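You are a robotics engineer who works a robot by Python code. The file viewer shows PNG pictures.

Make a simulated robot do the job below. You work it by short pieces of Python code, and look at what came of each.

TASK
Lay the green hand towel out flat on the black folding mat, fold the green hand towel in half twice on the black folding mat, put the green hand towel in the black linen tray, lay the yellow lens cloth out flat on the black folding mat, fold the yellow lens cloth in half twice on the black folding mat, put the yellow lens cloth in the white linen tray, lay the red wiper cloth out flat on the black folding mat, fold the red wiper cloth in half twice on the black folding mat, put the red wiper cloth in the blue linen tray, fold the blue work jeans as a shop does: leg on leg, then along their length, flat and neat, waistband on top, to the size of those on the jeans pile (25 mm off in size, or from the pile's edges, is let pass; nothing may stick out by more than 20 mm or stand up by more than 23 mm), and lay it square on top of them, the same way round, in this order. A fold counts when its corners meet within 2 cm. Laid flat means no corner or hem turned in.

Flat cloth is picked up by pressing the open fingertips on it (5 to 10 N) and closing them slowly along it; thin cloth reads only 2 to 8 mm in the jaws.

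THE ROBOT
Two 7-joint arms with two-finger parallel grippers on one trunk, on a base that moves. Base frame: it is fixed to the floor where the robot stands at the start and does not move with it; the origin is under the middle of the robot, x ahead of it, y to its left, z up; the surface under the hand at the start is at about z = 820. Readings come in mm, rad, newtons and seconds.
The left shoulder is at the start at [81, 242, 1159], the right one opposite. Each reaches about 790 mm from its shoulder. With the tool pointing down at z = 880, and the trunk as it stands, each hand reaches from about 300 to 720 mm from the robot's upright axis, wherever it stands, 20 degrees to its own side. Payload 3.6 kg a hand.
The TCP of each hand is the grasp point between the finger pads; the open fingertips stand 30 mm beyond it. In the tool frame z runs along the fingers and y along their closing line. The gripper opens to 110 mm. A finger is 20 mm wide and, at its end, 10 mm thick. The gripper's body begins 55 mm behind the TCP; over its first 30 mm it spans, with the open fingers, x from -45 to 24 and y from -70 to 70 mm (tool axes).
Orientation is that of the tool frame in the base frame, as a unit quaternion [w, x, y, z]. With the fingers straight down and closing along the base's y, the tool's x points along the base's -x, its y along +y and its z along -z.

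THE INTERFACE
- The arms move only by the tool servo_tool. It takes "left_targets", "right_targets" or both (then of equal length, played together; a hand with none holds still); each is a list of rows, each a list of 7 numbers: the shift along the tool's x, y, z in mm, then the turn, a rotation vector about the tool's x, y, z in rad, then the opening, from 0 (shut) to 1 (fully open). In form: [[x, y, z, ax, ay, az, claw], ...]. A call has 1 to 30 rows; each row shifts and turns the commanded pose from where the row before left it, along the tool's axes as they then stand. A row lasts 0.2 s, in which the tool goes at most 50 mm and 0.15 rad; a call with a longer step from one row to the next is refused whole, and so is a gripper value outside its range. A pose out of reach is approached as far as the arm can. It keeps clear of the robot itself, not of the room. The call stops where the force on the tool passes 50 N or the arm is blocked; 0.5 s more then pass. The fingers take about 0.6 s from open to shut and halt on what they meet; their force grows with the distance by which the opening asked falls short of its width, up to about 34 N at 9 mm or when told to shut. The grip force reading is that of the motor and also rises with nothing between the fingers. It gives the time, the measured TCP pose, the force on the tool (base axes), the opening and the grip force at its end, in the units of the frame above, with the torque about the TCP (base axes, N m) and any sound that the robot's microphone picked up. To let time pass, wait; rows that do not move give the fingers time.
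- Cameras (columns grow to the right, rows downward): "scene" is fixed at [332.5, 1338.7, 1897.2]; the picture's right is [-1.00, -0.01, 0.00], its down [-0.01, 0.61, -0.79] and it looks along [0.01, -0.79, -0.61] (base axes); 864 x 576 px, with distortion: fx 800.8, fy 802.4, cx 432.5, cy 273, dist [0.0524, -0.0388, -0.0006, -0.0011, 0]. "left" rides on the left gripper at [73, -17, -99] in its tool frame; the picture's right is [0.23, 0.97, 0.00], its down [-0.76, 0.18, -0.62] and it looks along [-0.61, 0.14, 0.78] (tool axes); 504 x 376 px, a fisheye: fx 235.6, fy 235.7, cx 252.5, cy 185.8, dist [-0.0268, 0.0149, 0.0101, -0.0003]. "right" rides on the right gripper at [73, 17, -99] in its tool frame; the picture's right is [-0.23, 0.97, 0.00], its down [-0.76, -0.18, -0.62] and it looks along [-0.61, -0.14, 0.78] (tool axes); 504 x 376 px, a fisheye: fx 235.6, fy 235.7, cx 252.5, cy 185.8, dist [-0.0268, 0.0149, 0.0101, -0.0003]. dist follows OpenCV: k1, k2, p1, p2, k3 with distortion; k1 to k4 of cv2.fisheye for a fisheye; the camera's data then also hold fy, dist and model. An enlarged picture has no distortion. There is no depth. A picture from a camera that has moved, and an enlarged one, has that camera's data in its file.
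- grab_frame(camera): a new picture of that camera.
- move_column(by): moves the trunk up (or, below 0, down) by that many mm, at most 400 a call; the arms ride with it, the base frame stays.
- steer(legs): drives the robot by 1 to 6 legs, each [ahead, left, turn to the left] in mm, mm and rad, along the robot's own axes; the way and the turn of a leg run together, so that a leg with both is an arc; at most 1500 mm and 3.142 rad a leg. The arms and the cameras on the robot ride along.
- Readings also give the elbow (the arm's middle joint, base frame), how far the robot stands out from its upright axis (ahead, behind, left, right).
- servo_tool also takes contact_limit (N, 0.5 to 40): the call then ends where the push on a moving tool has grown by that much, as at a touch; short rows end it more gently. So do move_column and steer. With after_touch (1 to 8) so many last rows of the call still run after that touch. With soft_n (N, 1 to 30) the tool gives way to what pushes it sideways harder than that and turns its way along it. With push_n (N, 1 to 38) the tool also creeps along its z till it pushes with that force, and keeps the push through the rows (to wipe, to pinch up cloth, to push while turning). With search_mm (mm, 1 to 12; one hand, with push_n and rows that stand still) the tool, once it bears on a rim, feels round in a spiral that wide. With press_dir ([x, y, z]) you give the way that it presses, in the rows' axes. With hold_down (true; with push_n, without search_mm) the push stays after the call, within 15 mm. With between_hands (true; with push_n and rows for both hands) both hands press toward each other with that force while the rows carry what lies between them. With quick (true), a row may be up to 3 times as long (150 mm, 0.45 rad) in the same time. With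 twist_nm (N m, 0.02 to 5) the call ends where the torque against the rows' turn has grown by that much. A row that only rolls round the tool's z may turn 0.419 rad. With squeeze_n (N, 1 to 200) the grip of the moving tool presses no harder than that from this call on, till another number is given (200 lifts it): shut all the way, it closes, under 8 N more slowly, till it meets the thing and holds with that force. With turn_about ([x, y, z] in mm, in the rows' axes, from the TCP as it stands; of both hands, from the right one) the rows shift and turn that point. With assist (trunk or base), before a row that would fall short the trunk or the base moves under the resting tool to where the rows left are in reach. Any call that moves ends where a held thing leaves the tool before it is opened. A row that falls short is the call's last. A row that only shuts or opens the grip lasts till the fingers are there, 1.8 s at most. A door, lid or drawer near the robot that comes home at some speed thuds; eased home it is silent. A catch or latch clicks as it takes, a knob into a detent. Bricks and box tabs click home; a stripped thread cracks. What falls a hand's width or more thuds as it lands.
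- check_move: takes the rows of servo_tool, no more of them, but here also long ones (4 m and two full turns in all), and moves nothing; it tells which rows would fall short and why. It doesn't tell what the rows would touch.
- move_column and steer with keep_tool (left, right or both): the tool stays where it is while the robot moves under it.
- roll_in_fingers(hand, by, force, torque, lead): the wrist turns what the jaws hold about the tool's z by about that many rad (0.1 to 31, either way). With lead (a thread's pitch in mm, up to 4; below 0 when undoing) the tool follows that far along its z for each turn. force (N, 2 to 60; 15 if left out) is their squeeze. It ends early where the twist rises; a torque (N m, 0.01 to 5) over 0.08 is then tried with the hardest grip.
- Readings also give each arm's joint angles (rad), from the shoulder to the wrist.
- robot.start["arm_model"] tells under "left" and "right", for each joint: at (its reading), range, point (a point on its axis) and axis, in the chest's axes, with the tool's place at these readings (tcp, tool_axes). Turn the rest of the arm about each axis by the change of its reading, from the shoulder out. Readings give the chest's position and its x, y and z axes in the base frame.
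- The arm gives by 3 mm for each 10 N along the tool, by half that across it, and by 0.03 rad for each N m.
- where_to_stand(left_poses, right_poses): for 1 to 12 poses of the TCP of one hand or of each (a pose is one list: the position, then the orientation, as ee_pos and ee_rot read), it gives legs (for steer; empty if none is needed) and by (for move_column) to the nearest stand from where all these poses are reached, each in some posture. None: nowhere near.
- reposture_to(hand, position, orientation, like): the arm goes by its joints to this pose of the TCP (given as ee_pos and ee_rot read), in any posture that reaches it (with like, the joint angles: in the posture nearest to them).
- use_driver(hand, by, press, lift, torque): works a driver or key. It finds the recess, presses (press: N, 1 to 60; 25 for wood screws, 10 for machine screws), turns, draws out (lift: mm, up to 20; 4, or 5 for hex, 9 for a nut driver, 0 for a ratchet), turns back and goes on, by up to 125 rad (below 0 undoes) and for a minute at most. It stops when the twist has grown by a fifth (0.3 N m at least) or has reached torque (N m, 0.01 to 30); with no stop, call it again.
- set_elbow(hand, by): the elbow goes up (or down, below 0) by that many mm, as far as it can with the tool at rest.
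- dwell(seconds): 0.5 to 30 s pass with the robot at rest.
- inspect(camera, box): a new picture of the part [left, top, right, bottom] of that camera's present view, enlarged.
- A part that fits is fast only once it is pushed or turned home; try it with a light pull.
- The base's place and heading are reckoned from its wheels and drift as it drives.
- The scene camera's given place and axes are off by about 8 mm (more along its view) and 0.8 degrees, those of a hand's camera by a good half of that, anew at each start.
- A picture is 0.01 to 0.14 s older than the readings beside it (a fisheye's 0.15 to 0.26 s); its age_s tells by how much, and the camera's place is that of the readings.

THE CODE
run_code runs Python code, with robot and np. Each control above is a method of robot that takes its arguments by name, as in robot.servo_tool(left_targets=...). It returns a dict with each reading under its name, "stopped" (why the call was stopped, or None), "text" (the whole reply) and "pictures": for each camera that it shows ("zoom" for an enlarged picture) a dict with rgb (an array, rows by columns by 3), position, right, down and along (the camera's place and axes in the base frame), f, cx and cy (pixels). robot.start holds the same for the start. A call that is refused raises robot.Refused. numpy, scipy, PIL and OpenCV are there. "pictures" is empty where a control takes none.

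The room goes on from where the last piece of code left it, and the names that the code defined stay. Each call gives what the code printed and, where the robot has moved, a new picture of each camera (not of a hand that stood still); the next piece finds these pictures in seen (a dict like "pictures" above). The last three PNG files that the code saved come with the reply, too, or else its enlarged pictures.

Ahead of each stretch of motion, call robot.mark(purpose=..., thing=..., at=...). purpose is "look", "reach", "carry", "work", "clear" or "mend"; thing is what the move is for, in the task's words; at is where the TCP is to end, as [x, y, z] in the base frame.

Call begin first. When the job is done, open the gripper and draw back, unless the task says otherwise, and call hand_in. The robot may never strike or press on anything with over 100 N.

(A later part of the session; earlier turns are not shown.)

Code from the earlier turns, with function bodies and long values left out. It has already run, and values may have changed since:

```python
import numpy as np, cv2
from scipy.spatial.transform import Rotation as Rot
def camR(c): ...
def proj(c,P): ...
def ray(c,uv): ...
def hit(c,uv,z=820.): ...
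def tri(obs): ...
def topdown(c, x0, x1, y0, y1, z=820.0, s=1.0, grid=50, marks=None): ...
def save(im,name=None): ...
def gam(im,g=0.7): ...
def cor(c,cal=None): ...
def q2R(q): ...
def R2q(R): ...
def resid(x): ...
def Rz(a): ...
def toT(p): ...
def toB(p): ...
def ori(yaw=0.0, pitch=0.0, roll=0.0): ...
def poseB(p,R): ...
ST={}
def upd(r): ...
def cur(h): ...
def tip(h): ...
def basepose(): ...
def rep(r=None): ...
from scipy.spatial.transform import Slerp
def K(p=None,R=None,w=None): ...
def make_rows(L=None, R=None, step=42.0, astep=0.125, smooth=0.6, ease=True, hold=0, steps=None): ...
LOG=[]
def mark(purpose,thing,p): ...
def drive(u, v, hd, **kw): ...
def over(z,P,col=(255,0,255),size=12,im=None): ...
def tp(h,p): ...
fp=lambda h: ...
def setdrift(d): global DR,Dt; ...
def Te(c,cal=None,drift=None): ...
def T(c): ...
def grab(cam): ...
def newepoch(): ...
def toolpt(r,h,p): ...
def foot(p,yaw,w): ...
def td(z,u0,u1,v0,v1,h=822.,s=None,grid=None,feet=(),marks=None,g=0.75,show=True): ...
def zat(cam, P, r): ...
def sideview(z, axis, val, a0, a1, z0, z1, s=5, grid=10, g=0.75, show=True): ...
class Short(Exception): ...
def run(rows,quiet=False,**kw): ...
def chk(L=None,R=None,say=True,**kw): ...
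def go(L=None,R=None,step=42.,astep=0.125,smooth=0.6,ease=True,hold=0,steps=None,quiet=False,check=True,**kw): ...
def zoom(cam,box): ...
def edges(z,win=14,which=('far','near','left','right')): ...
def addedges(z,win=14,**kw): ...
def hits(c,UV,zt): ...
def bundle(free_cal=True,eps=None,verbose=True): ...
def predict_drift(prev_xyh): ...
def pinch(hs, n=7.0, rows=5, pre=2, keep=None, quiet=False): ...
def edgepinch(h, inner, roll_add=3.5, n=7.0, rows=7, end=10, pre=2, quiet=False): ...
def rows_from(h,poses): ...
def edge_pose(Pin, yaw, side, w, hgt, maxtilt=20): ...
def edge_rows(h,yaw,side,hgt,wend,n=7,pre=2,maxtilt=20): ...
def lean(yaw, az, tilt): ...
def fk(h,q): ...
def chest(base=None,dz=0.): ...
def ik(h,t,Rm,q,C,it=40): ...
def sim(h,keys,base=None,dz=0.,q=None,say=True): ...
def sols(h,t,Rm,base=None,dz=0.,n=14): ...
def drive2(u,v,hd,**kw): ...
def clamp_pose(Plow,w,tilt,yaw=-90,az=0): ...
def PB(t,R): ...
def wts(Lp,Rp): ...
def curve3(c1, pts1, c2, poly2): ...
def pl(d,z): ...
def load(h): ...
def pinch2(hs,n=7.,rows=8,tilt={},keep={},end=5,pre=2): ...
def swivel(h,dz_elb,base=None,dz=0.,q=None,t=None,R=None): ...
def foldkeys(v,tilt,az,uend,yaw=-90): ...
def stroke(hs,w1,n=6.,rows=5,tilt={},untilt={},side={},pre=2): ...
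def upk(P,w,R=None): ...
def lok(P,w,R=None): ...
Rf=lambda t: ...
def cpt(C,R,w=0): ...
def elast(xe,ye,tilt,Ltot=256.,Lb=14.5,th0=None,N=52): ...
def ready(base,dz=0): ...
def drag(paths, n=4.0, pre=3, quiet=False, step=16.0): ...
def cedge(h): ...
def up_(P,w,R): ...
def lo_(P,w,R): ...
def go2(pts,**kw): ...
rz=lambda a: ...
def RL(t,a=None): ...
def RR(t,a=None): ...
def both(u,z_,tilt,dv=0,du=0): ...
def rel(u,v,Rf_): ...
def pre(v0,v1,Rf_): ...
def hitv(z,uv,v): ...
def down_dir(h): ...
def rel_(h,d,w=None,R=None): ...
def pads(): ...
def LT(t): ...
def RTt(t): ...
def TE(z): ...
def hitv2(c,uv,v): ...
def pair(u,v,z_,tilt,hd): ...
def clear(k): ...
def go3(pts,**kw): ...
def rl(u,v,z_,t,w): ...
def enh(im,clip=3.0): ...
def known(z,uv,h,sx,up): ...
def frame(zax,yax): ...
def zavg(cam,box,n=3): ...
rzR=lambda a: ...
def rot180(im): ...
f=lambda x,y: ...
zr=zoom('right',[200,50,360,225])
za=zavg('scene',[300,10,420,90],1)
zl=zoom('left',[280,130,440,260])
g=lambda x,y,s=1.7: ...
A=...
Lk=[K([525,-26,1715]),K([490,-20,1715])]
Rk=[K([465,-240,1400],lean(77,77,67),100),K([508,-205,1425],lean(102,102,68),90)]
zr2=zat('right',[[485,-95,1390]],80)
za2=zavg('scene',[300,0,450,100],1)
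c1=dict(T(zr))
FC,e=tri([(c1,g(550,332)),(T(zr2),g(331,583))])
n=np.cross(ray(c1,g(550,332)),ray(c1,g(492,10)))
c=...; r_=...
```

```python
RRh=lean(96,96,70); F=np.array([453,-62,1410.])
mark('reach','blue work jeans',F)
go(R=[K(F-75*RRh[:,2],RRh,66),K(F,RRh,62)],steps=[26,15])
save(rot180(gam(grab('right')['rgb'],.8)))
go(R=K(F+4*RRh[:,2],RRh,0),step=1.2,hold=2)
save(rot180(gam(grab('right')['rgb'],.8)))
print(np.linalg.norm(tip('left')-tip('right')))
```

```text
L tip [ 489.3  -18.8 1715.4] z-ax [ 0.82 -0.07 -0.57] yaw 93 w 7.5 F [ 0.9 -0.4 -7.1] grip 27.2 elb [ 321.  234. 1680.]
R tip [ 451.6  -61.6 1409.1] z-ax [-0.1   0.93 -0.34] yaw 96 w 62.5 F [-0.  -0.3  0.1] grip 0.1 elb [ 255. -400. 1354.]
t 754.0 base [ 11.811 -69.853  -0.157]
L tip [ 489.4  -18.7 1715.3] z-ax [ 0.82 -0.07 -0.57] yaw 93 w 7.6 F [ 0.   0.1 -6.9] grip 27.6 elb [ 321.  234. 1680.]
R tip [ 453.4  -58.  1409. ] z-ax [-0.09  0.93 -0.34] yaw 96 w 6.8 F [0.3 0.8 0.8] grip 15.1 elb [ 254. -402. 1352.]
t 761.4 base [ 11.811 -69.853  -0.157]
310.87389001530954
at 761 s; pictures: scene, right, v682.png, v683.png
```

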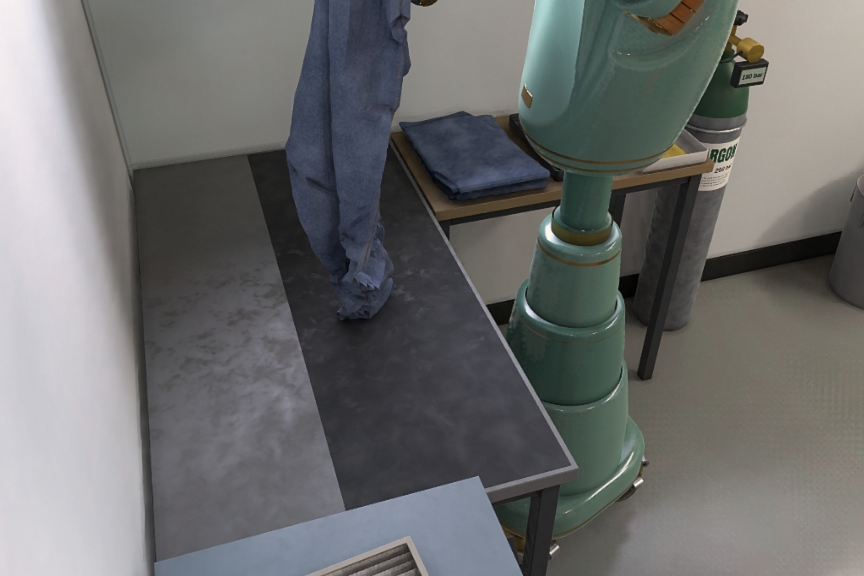

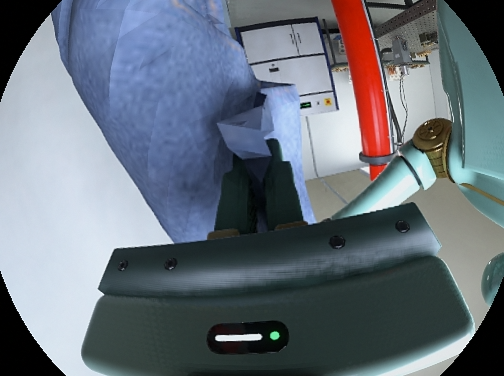

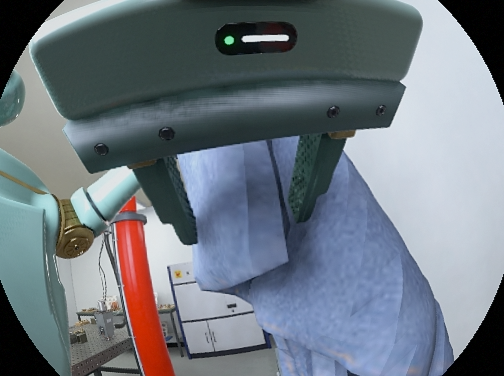

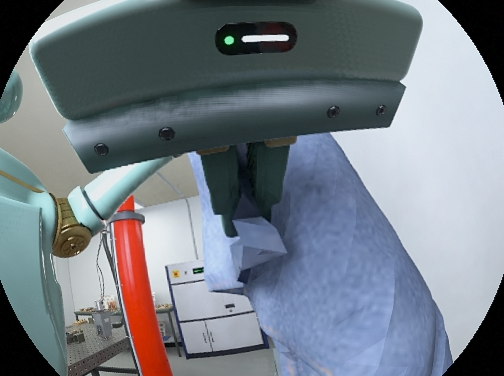

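```python
L0=tip('left'); R0_=tip('right'); L1=np.array([520,78,1700.]); d0=R0_-L0; d0/=np.linalg.norm(d0); d1=np.array([0,-1.,0])
Lk=[];Rk=[]
RL0=cur('left')[1]; RL1=lean(-5-270,-5,45); sl=Slerp([0,1],Rot.from_matrix(np.array([RL0,RL1])))
for s in (.25,.5,.75,1.):
    Lp=L0+(L1-L0)*s; dd=d0*np.cos(s*np.pi/2)+d1*np.sin(s*np.pi/2); dd/=np.linalg.norm(dd)
    Lk.append(K(Lp,sl(s).as_matrix())); Rk.append(K(Lp+dd*298,lean(96-s,96-91*s,70-25*s)))
sim('left',Lk); sim('right',Rk)
mark('work','blue work jeans',[520,-70,1700])
go(L=Lk,R=Rk,step=30,astep=.11,hold=3)
za=zoom('scene',[150,0,480,380]); save(enh(gam(za['rgb']),2.))
```

```text
[ 497.    5. 1711.] err 0 [ 2.16  0.48 -1.12  1.65  2.23 -2.49 -2.58] elbow [ 324.  251. 1670.] wrist [ 323.   21. 1845.]
[ 505.   30. 1708.] err 0 [ 2.14  0.53 -1.1   1.63  2.27 -2.51 -2.65] elbow [ 323.  265. 1662.] wrist [ 337.   44. 1849.]
[ 512.   54. 1704.] err 0 [ 2.13  0.58 -1.08  1.61  2.31 -2.53 -2.72] elbow [ 322.  279. 1656.] wrist [ 351.   68. 1852.]
[ 520.   78. 1700.] err 0 [ 2.11  0.62 -1.07  1.57  2.35 -2.56 -2.78] elbow [ 320.  290. 1650.] wrist [ 365.   91. 1856.]
[ 467. -137. 1452.] err 0 [ 1.01  0.44 -0.6   1.82  2.01 -1.51 -0.32] elbow [ 234. -466. 1366.] wrist [ 410. -326. 1549.]
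[ 482. -194. 1512.] err 0 [ 1.22  0.55 -0.63  1.93  1.85 -1.63 -0.18] elbow [ 237. -499. 1427.] wrist [ 364. -337. 1630.]
[ 500. -224. 1596.] err 0 [ 1.61  0.52 -0.8   1.79  1.89 -1.93 -0.03] elbow [ 254. -488. 1531.] wrist [ 348. -304. 1734.]
[ 520. -220. 1700.] err 0 [ 2.04  0.26 -1.    1.28  2.05 -2.26 -0.05] elbow [ 254. -407. 1652.] wrist [ 365. -234. 1855.]
L tip [ 520.6   78.8 1701.5] z-ax [ 0.7  -0.06 -0.71] yaw 85 w 7.6 F [ 0.6 -2.1 -4.4] grip 27.3 elb [ 317.  292. 1653.]
R tip [ 521.8 -220.9 1699.3] z-ax [ 0.7   0.07 -0.71] yaw 95 w 6.7 F [-0.3  1.  -1.6] grip 15.2 elb [ 251. -408. 1654.]
t 765.7 base [ 11.717 -69.818  -0.157]
at 766 s; pictures: scene, right, left, v684.png
```

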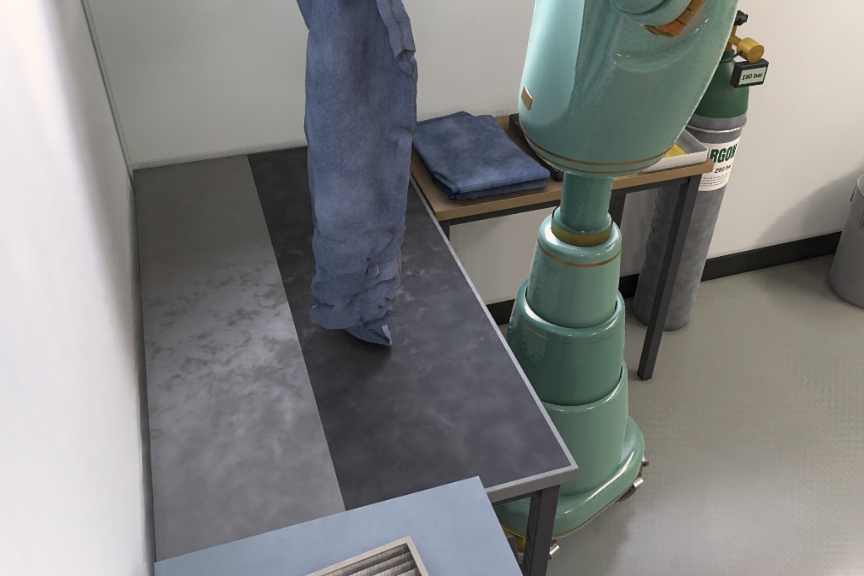

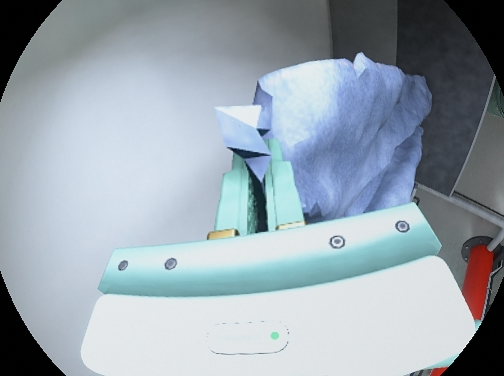

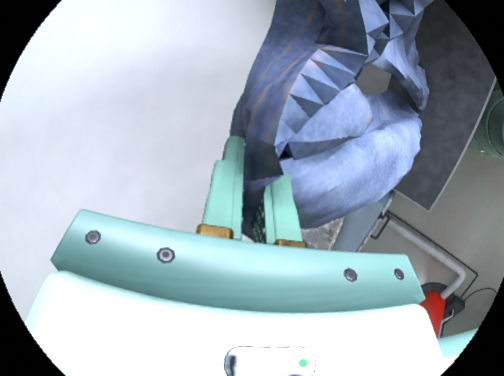

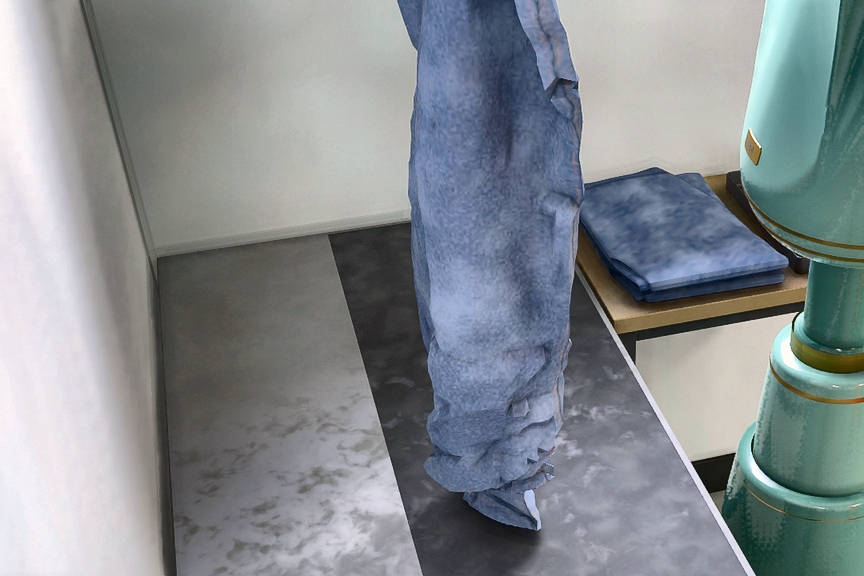

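```python
r=upd(robot.move_column(by=140)); rep(r)
za=zoom('scene',[230,0,500,330]); save(enh(gam(za['rgb']),2.))
zb=zoom('scene',[280,130,460,290]); save(enh(gam(zb['rgb']),2.))
zl=zoom('left',[230,0,460,230]); save(cv2.resize(enh(gam(zl['rgb'],1.),2.),None,fx=1.6,fy=1.6,interpolation=cv2.INTER_CUBIC))
```

```text
L tip [ 521.9   78.9 1840.5] z-ax [ 0.7  -0.06 -0.71] yaw 85 w 7.6 F [ 0.2 -1.9 -4.1] grip 27.3 elb [ 302.  297. 1801.]
R tip [ 523.  -221.5 1837.9] z-ax [ 0.7   0.07 -0.71] yaw 95 w 6.7 F [ 0.2  1.  -2.2] grip 14.7 elb [ 237. -416. 1808.]
t 771.3 base [ 11.717 -69.818  -0.157]
at 773 s; pictures: scene, right, left, v685.png, v686.png, v687.png
```

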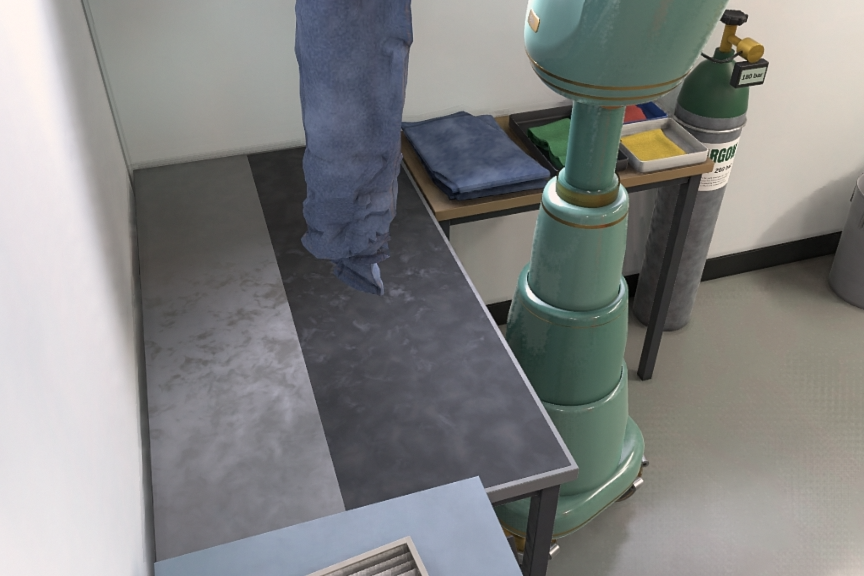

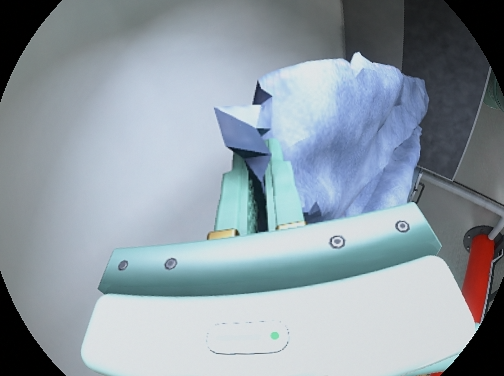

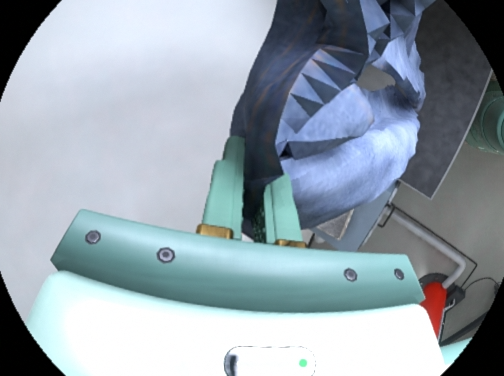

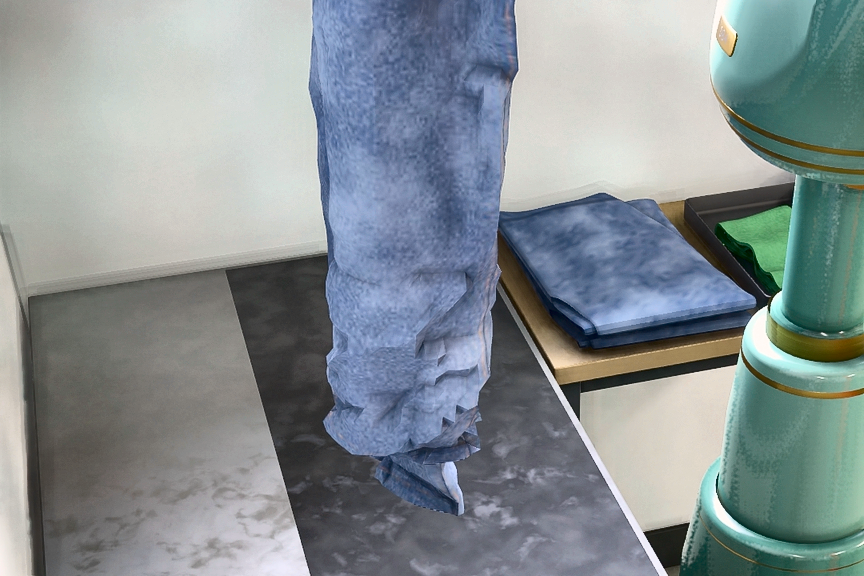

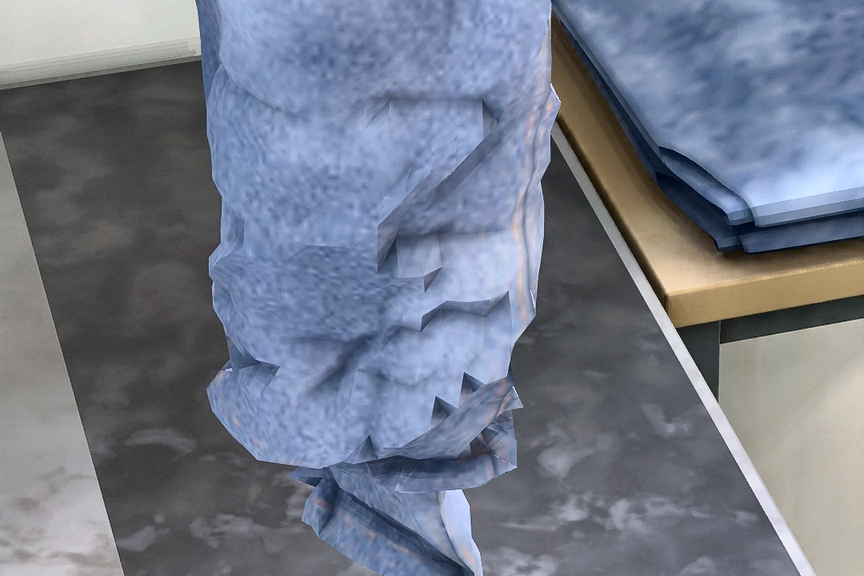

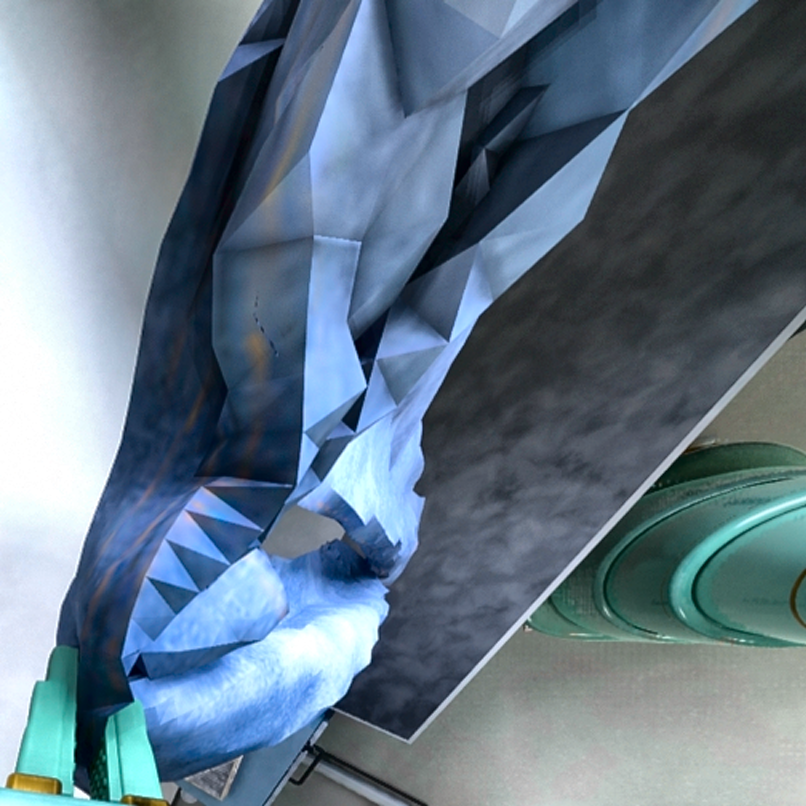

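```python
rep()
za=zavg('scene',[270,170,430,310],2); save(enh(gam(za['rgb']),2.))
zr=zoom('right',[250,30,450,230]); save(cv2.resize(enh(gam(zr['rgb'],1.),2.),None,fx=1.6,fy=1.6,interpolation=cv2.INTER_CUBIC))
zl=zoom('left',[320,40,450,240]); save(cv2.resize(enh(gam(zl['rgb'],1.),2.),None,fx=1.6,fy=1.6,interpolation=cv2.INTER_CUBIC))
print(LOG[-1][:0], ST.get('trunk travel left (down, up)'))
```

```text
L tip [ 521.9   78.9 1840.5] z-ax [ 0.7  -0.06 -0.71] yaw 85 w 7.6 F [ 0.2 -1.9 -4.1] grip 27.3 elb [ 302.  297. 1801.]
R tip [ 523.  -221.5 1837.9] z-ax [ 0.7   0.07 -0.71] yaw 95 w 6.7 F [ 0.2  1.  -2.2] grip 14.7 elb [ 237. -416. 1808.]
t 771.3 base [ 11.717 -69.818  -0.157]
 [-754.0, 9.0]
at 775 s; pictures: v688.png, v689.png, v690.png
```

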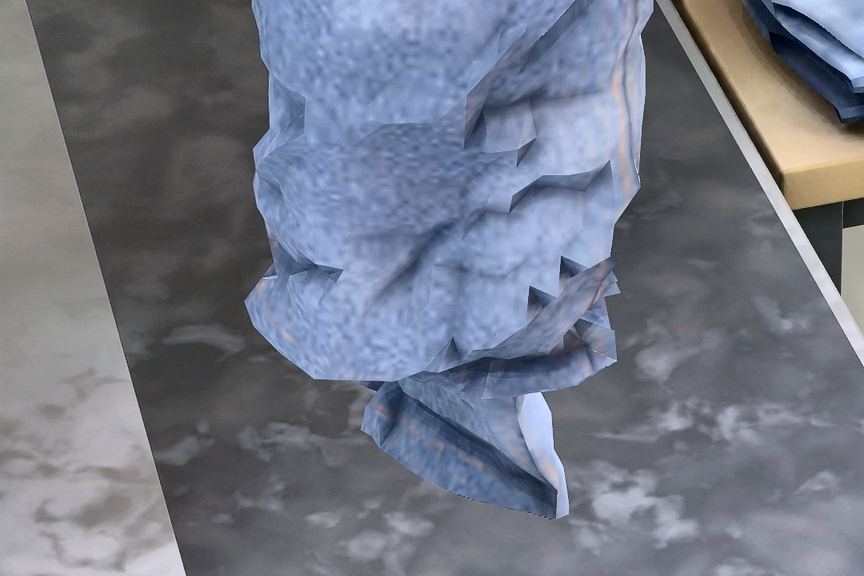

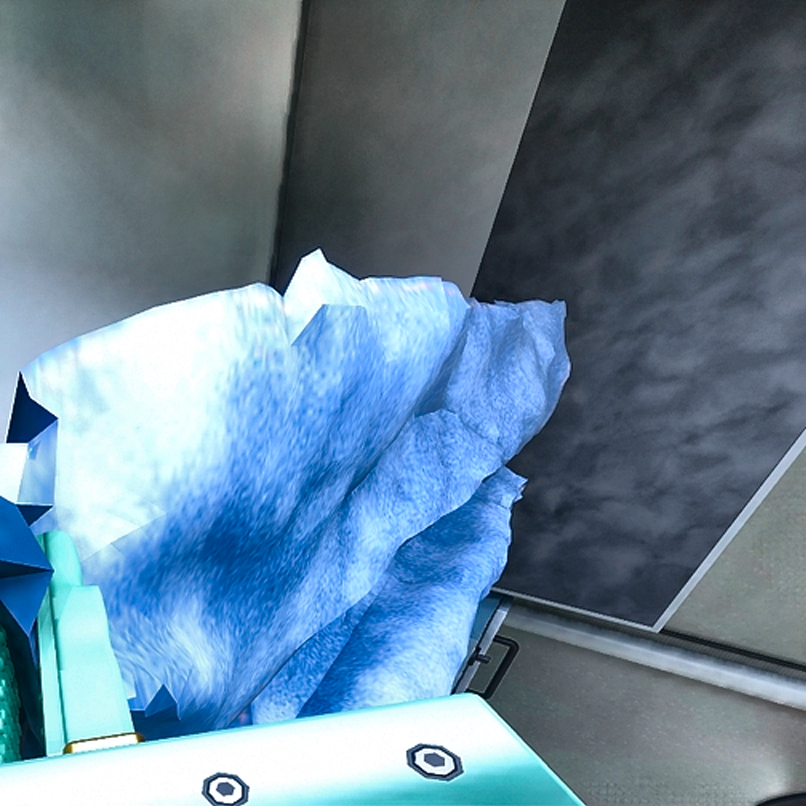

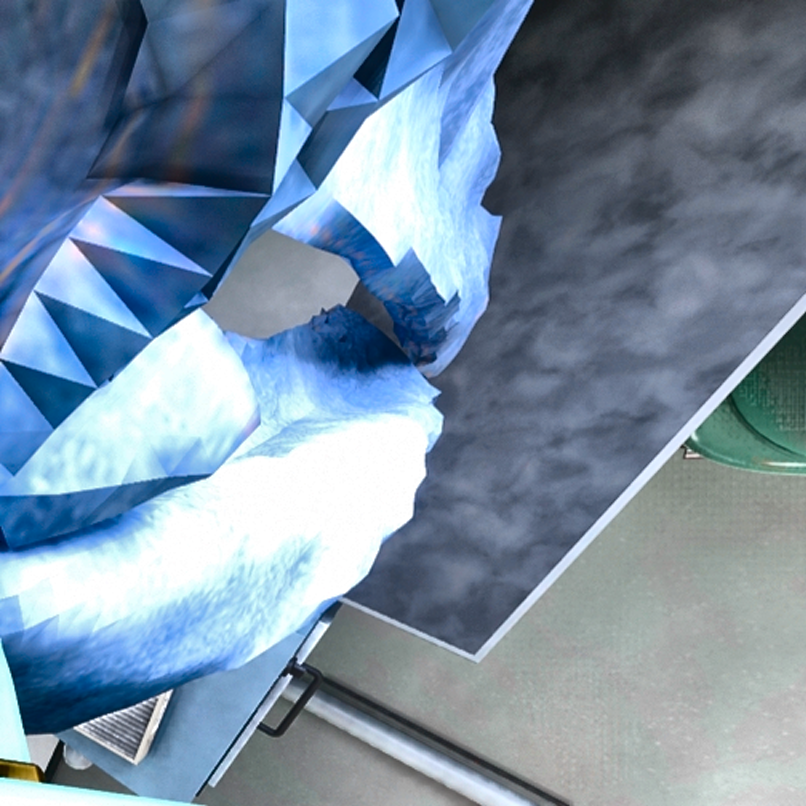

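```python
mark('work','blue work jeans',[522,-71,1840])
run({'right_targets':[[0,0,0,0,0,0,0]]*3},squeeze_n=40)
go(L=rel_('left',[0,22,0]),R=rel_('right',[0,-22,0]),step=4,contact_limit=5,ease=False)
print(np.linalg.norm(tip('left')-tip('right')))
za=zoom('scene',[200,0,520,330]); save(enh(gam(za['rgb']),2.))
```

```text
L tip [ 520.5   78.  1841.1] z-ax [ 0.7  -0.06 -0.71] yaw 85 w 7.6 F [-0.7 -1.9 -4.1] grip 27.4 elb [ 305.  294. 1802.]
R tip [ 522.6 -221.8 1838.4] z-ax [ 0.7   0.06 -0.71] yaw 95 w 6.7 F [-0.9  1.9 -1.9] grip 15.0 elb [ 237. -416. 1808.]
t 775.5 base [ 11.811 -69.853  -0.157]
NOTE: stopped in row 6 (right hand): the force on the tool changed by as much as was asked; the commanded pose now lies on the row's line, as far along as the tool got
STOPPED: stopped in row 6 (right hand): the force on the tool changed by as much as was asked; the commanded pose now lies on the row's line, as far along as the tool got
L tip [ 521.3   96.3 1841.5] z-ax [ 0.7  -0.07 -0.71] yaw 85 w 7.6 F [-0.2 -3.7 -5.1] grip 26.4 elb [ 301.  311. 1797.]
R tip [ 522.6 -239.3 1838.8] z-ax [ 0.7   0.07 -0.71] yaw 95 w 6.4 F [-0.3  4.7 -1.7] grip 14.8 elb [ 230. -429. 1806.]
t 778.0 base [ 11.811 -69.853  -0.157]
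335.6084098092144
at 778 s; pictures: scene, right, left, v691.png
```

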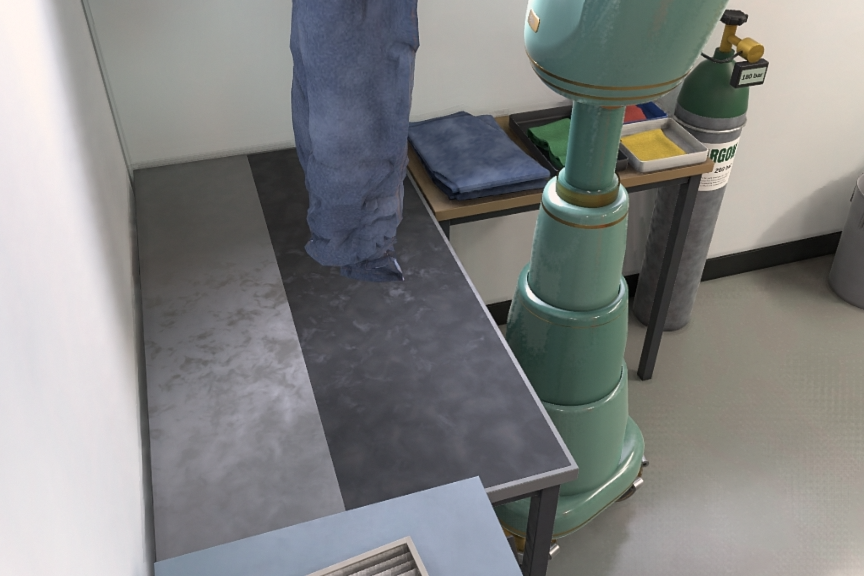

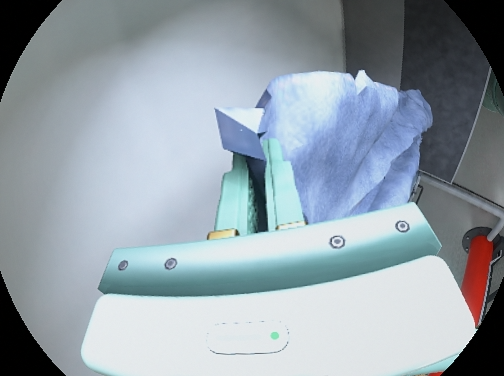

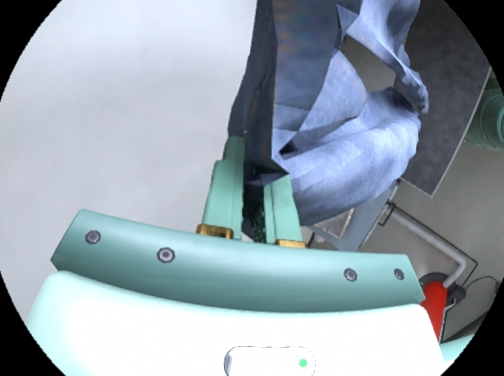

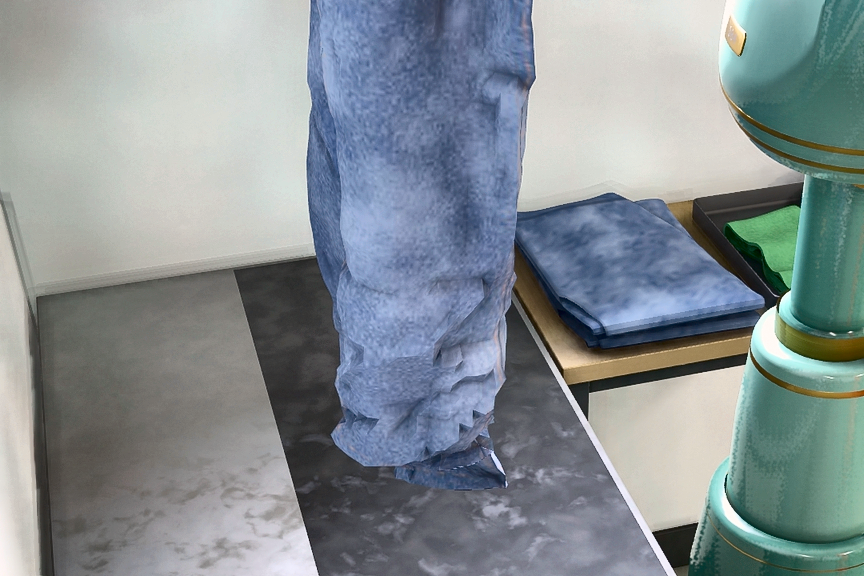

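```python
def shake_rows(h,ds):
    R_=cur(h)[1]; return [[*map(float,R_.T@np.array(d,float)),0,0,0,0] for d in ds]
seq=[[-55,0,-25],[110,0,50],[-110,0,-50],[110,0,50],[-110,0,-50],[110,0,50],[-110,0,-50],[55,0,25],[0,0,0]]
seq=np.array(seq,float); seq[0]+=[-50,0,-25]
sl_=seq.copy(); sr_=seq.copy(); sl_[0,1]-=5; sr_[0,1]+=5
rows={'left_targets':shake_rows('left',sl_),'right_targets':shake_rows('right',sr_)}
print(robot.check_move(**rows)['text'])
run(rows,quick=True)
upd(robot.dwell(seconds=3)); rep()
za=zoom('scene',[200,0,520,330]); save(enh(gam(za['rgb']),2.))
```

```text
every row is in reach
L tip [ 487.6   88.  1811.5] z-ax [ 0.7  -0.07 -0.71] yaw 85 w 7.6 F [ 1.3 -2.9 -4.6] grip 27.4 elb [ 288.  333. 1797.]
R tip [ 486.4 -239.9 1807.1] z-ax [ 0.7   0.07 -0.72] yaw 95 w 6.4 F [ 1.3  1.7 -3.1] grip 15.1 elb [ 214. -464. 1801.]
t 784.7 base [ 12.3   -69.394  -0.158]
L tip [ 471.    91.  1814.8] z-ax [ 0.7  -0.07 -0.71] yaw 85 w 7.6 F [-0.4 -2.3 -4.1] grip 26.9 elb [ 286.  334. 1796.]
R tip [ 472.4 -236.8 1812.8] z-ax [ 0.7   0.07 -0.71] yaw 95 w 6.4 F [ 1.2  2.6 -2.6] grip 14.4 elb [ 214. -464. 1801.]
t 787.9 base [ 11.717 -69.818  -0.157]
at 788 s; pictures: scene, right, left, v692.png
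```

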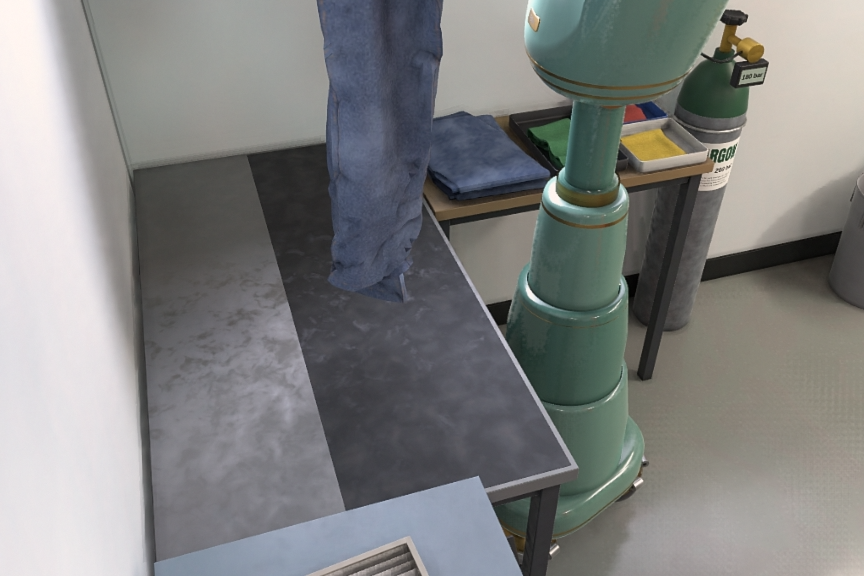

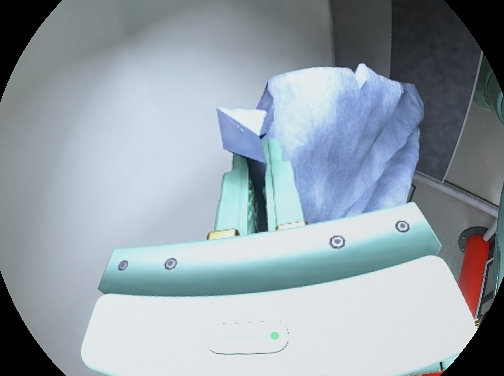

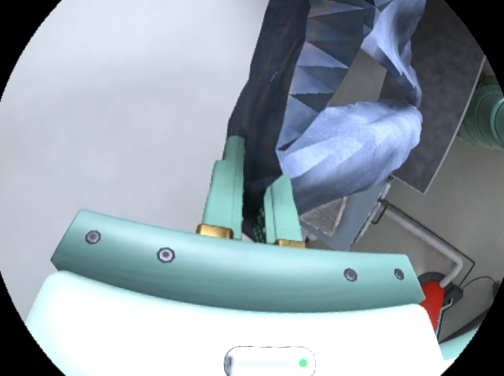

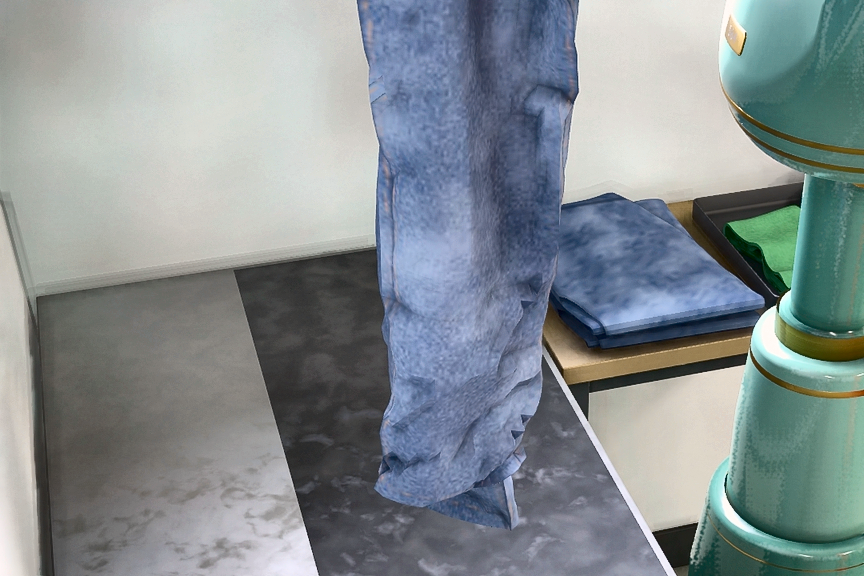

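```python
zb=zoom('scene',[300,210,450,310]); save(enh(gam(zb['rgb']),2.))
c=T(grab('scene'))
for v in (100,50,0,-50,-100,-150): print(v,hitv2(c,(407,302),v).round(0),hitv2(c,(350,290),v).round(0))
zl=zoom('left',[340,0,440,170]); save(cv2.resize(enh(gam(zl['rgb'],1.),2.),None,fx=1.6,fy=1.6,interpolation=cv2.INTER_CUBIC))
```

```text
100 [442. 100. 962.] [ 543.  100. 1015.]
50 [427.  50. 918.] [534.  50. 974.]
0 [413.   0. 874.] [524.   0. 932.]
-50 [399. -50. 830.] [515. -50. 890.]
-100 [ 385. -100.  786.] [ 506. -100.  849.]
-150 [ 371. -150.  742.] [ 496. -150.  807.]
at 792 s; pictures: v693.png, v694.png
```

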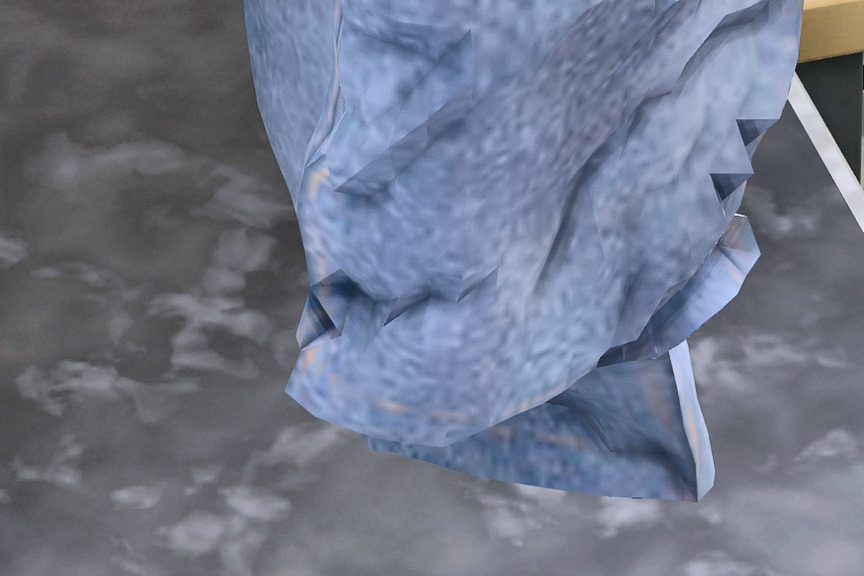

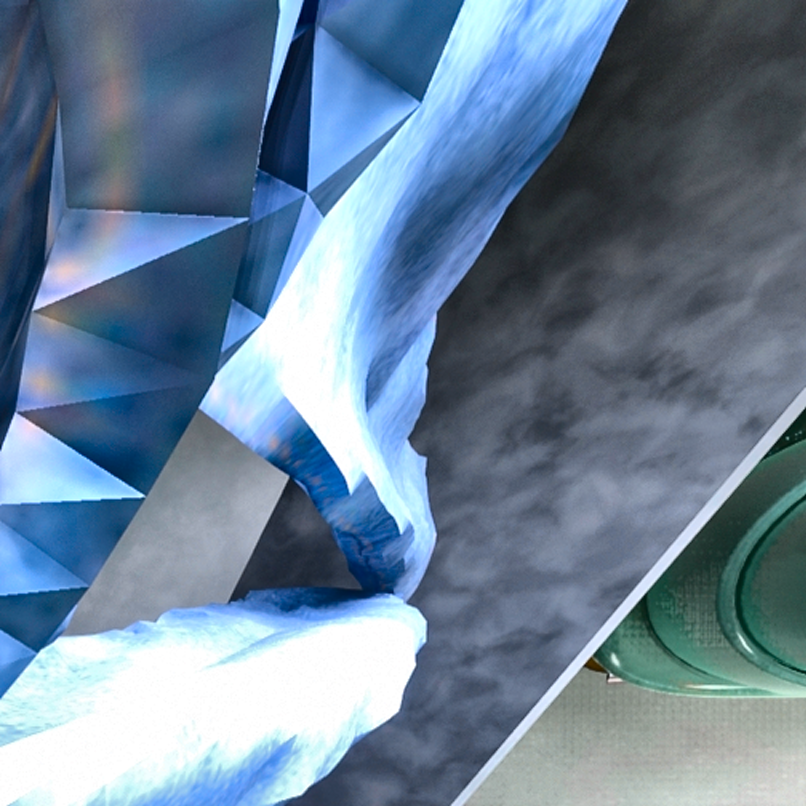

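```python
def hips(u,z_,tilt,vc=-73,half=161,du=8,sp=5):
    return K([u+du,vc+half,z_],lean(-sp-270,-sp,tilt),0),K([u-du,vc-half,z_],lean(90+sp,sp,tilt),0)
def go4(pts,**kw):
    ks=[hips(*p) for p in pts]; return go(L=[k[0] for k in ks],R=[k[1] for k in ks],**kw)
mark('carry','blue work jeans',[335,-73,840])
pts=[(590,1815,50),(690,1775,58)]
ks=[hips(*p) for p in pts]; print(chk(L=[k[0] for k in ks],R=[k[1] for k in ks],say=False))
go4(pts,step=30)
r=upd(robot.move_column(by=-390)); rep(r)
za=zoom('scene',[130,0,450,330]); save(enh(gam(za['rgb']),2.))
```

```text
left hand would fall short: row 5, 6, 7 (row 5: joint 6, 7 at its end (1 is at the shoulder); short by 34.0 mm and 0.052 rad; another posture of the arm reaches the last pose; with assist the robot looks for a place from which the rows are in reach)
Traceback (most recent call last):
  File "code387", line 8, in <module>
    go4(pts,step=30)
    ~~~^^^^^^^^^^^^^
  File "code387", line 4, in go4
    ks=[hips(*p) for p in pts]; return go(L=[k[0] for k in ks],R=[k[1] for k in ks],**kw)
                                       ~~^^^^^^^^^^^^^^^^^^^^^^^^^^^^^^^^^^^^^^^^^^^^^^^^
Short: not moved: left hand would fall short: row 6, 7, 8, 9 (row 6: joint 6, 7 at its end (1 is at the shoulder); short by 20.0 mm and 0.035 rad; another posture of the arm reaches the last pose; with assist the robot looks for a place from which the rows are in reach)
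at 793 s; pictures: scene
```

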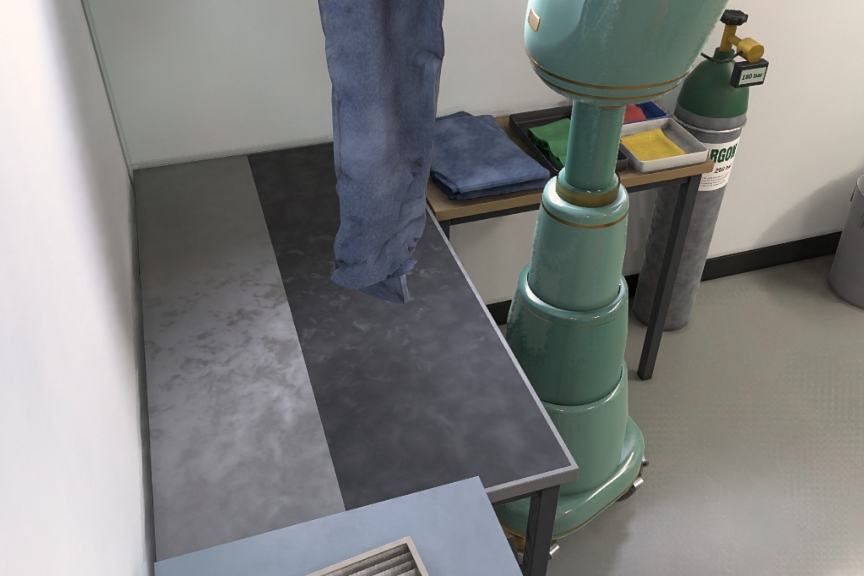

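```python
print(ST['left_joint angles'],ST['right_joint angles'])
ROLL=[25]
def hips(u,z_,tilt,vc=-73,half=161,du=8,sp=5,roll=None):
    roll=ROLL[0] if roll is None else roll
    return K([u+du,vc+half,z_],lean(-sp-270+roll,-sp,tilt),0),K([u-du,vc-half,z_],lean(90+sp,sp,tilt),0)
for rl_ in (20,35):
    ROLL[0]=rl_
    ks=[hips(*p) for p in [(590,1805,54),(690,1765,62)]]; print(rl_,chk(L=[k[0] for k in ks],R=[k[1] for k in ks],say=False))
    q,_=sim('left',[k[0] for k in ks])
    ks=[hips(*p) for p in [(690,1375,62),(760,1260,62),(600,1130,55)]]; q,_=sim('left',[k[0] for k in ks],dz=-390,q=q); sim('right',[k[1] for k in ks],dz=-390)
    ks=[hips(*p) for p in [(430,1130,55),(335,840,55)]]; q,_=sim('left',[k[0] for k in ks],dz=-390,q=q,base=(-160,-70,0))
```

```text
[2.222, 0.77, -1.218, 1.812, 2.428, -2.407, -2.737] [2.119, 0.48, -1.19, 1.588, 2.175, -2.091, 0.028]
20 left hand would fall short: row 6, 7 (row 6: joint 7 at its end (1 is at the shoulder); short by 22.0 mm and 0.035 rad; another posture of the arm reaches the last pose; with assist the robot looks for a place from which the rows are in reach)
[ 598.   88. 1805.] err 0 [ 1.9   0.66 -1.03  1.59  1.8  -2.15 -2.81] elbow [ 336.  300. 1740.] wrist [ 421.  103. 1934.]
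[ 698.   88. 1765.] err 16 [ 2.37  0.62 -2.11  1.47  1.57 -1.08 -2.97] elbow [ 289.  297. 1825.] wrist [ 496.   98. 1859.]
[ 698.   88. 1375.] err 0 [ 2.86  0.86 -2.04  1.92  1.63 -1.34 -2.8 ] elbow [ 353.  347. 1432.] wrist [ 504.  105. 1478.]
[ 768.   88. 1260.] err 0 [ 2.56  0.84 -2.11  1.85  1.23 -1.12 -2.7 ] elbow [ 401.  335. 1386.] wrist [ 574.  105. 1363.]
[ 608.   88. 1130.] err 45 [ 2.49  0.95 -2.23  2.33  1.13 -1.41 -2.25] elbow [ 393.  361. 1355.] wrist [ 468.   97. 1264.]
[ 682. -234. 1375.] err 0 [ 2.05  0.39 -1.04  1.66  1.45 -1.82 -0.12] elbow [ 380. -467. 1319.] wrist [ 488. -251. 1478.]
[ 752. -234. 1260.] err 0 [ 1.82  0.36 -1.11  1.55  1.1  -1.51 -0.28] elbow [ 392. -457. 1246.] wrist [ 558. -251. 1363.]
[ 592. -234. 1130.] err 0 [ 1.57  0.6  -1.23  2.24  1.13 -1.87  0.23] elbow [ 341. -520. 1181.] wrist [ 412. -250. 1256.]
[ 438.   88. 1130.] err 2 [ 2.42  0.72 -2.15  2.32  1.06 -1.39 -2.16] elbow [ 198.  364. 1368.] wrist [ 258.  104. 1256.]
[343.  88. 840.] err 13 [ 1.59  0.52 -2.41  2.08  0.33 -1.74 -1.58] elbow [ 234.  314. 1152.] wrist [163. 104. 966.]
35 every row is in reach
[ 598.   88. 1805.] err 0 [ 1.94  0.68 -1.1   1.59  1.81 -2.09 -2.56] elbow [ 331.  306. 1748.] wrist [ 421.  103. 1934.]
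[ 698.   88. 1765.] err 0 [ 1.72  0.61 -1.04  1.41  1.34 -1.7  -2.88] elbow [ 355.  285. 1698.] wrist [ 504.  105. 1868.]
[ 698.   88. 1375.] err 0 [ 2.01  0.81 -0.94  1.92  1.6  -2.06 -2.51] elbow [ 440.  324. 1300.] wrist [ 504.  105. 1478.]
[ 768.   88. 1260.] err 0 [ 1.69  0.82 -0.95  1.85  1.18 -1.69 -2.7 ] elbow [ 442.  324. 1228.] wrist [ 574.  105. 1363.]
[ 608.   88. 1130.] err 46 [ 1.54  1.02 -1.14  2.33  1.23 -1.87 -2.24] elbow [ 399.  372. 1203.] wrist [ 469.   97. 1263.]
[ 682. -234. 1375.] err 0 [ 2.05  0.39 -1.04  1.66  1.45 -1.82 -0.12] elbow [ 380. -467. 1319.] wrist [ 488. -251. 1478.]
[ 752. -234. 1260.] err 0 [ 1.82  0.36 -1.11  1.55  1.1  -1.51 -0.28] elbow [ 392. -457. 1246.] wrist [ 558. -251. 1363.]
[ 592. -234. 1130.] err 0 [ 1.57  0.6  -1.23  2.24  1.13 -1.87  0.23] elbow [ 341. -520. 1181.] wrist [ 412. -250. 1256.]
[ 438.   88. 1130.] err 2 [ 1.55  0.79 -1.19  2.32  1.16 -1.9  -2.23] elbow [ 202.  379. 1187.] wrist [ 258.  104. 1256.]
[343.  88. 840.] err 13 [ 0.99  0.78 -1.67  2.08  0.06 -1.52 -1.97] elbow [ 122.  373. 1064.] wrist [163. 104. 966.]
at 796 s; pictures: scene
```

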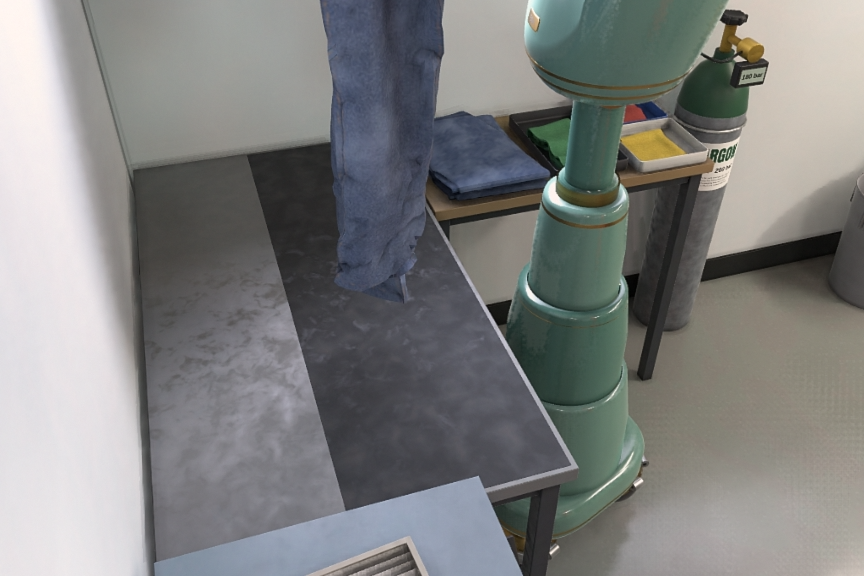

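```python
ROLL[0]=35
go4([(590,1805,54),(690,1765,62)],step=28)
r=upd(robot.move_column(by=-390)); rep(r)
za=zoom('scene',[130,0,450,330]); save(enh(gam(za['rgb']),2.))
```

```text
L tip [ 698.    89.7 1764.9] z-ax [ 0.88 -0.07 -0.47] yaw 141 w 7.6 F [-0.6 -2.4 -4. ] grip 27.4 elb [ 350.  288. 1702.]
R tip [ 681.1 -232.6 1766. ] z-ax [ 0.88  0.08 -0.48] yaw 95 w 6.5 F [ 1.1  3.2 -2.4] grip 15.1 elb [ 284. -396. 1722.]
t 798.2 base [ 11.811 -69.853  -0.157]
L tip [ 696.7   90.5 1377.6] z-ax [ 0.88 -0.08 -0.48] yaw 141 w 7.6 F [-0.5 -1.1 -2.8] grip 26.9 elb [ 382.  296. 1300.]
R tip [ 681.3 -232.6 1376. ] z-ax [ 0.88  0.08 -0.47] yaw 95 w 6.5 F [-0.6  1.9 -2.1] grip 15.0 elb [ 324. -400. 1295.]
t 803.5 base [ 11.717 -69.818  -0.157]
at 804 s; pictures: scene, right, left, v695.png
```

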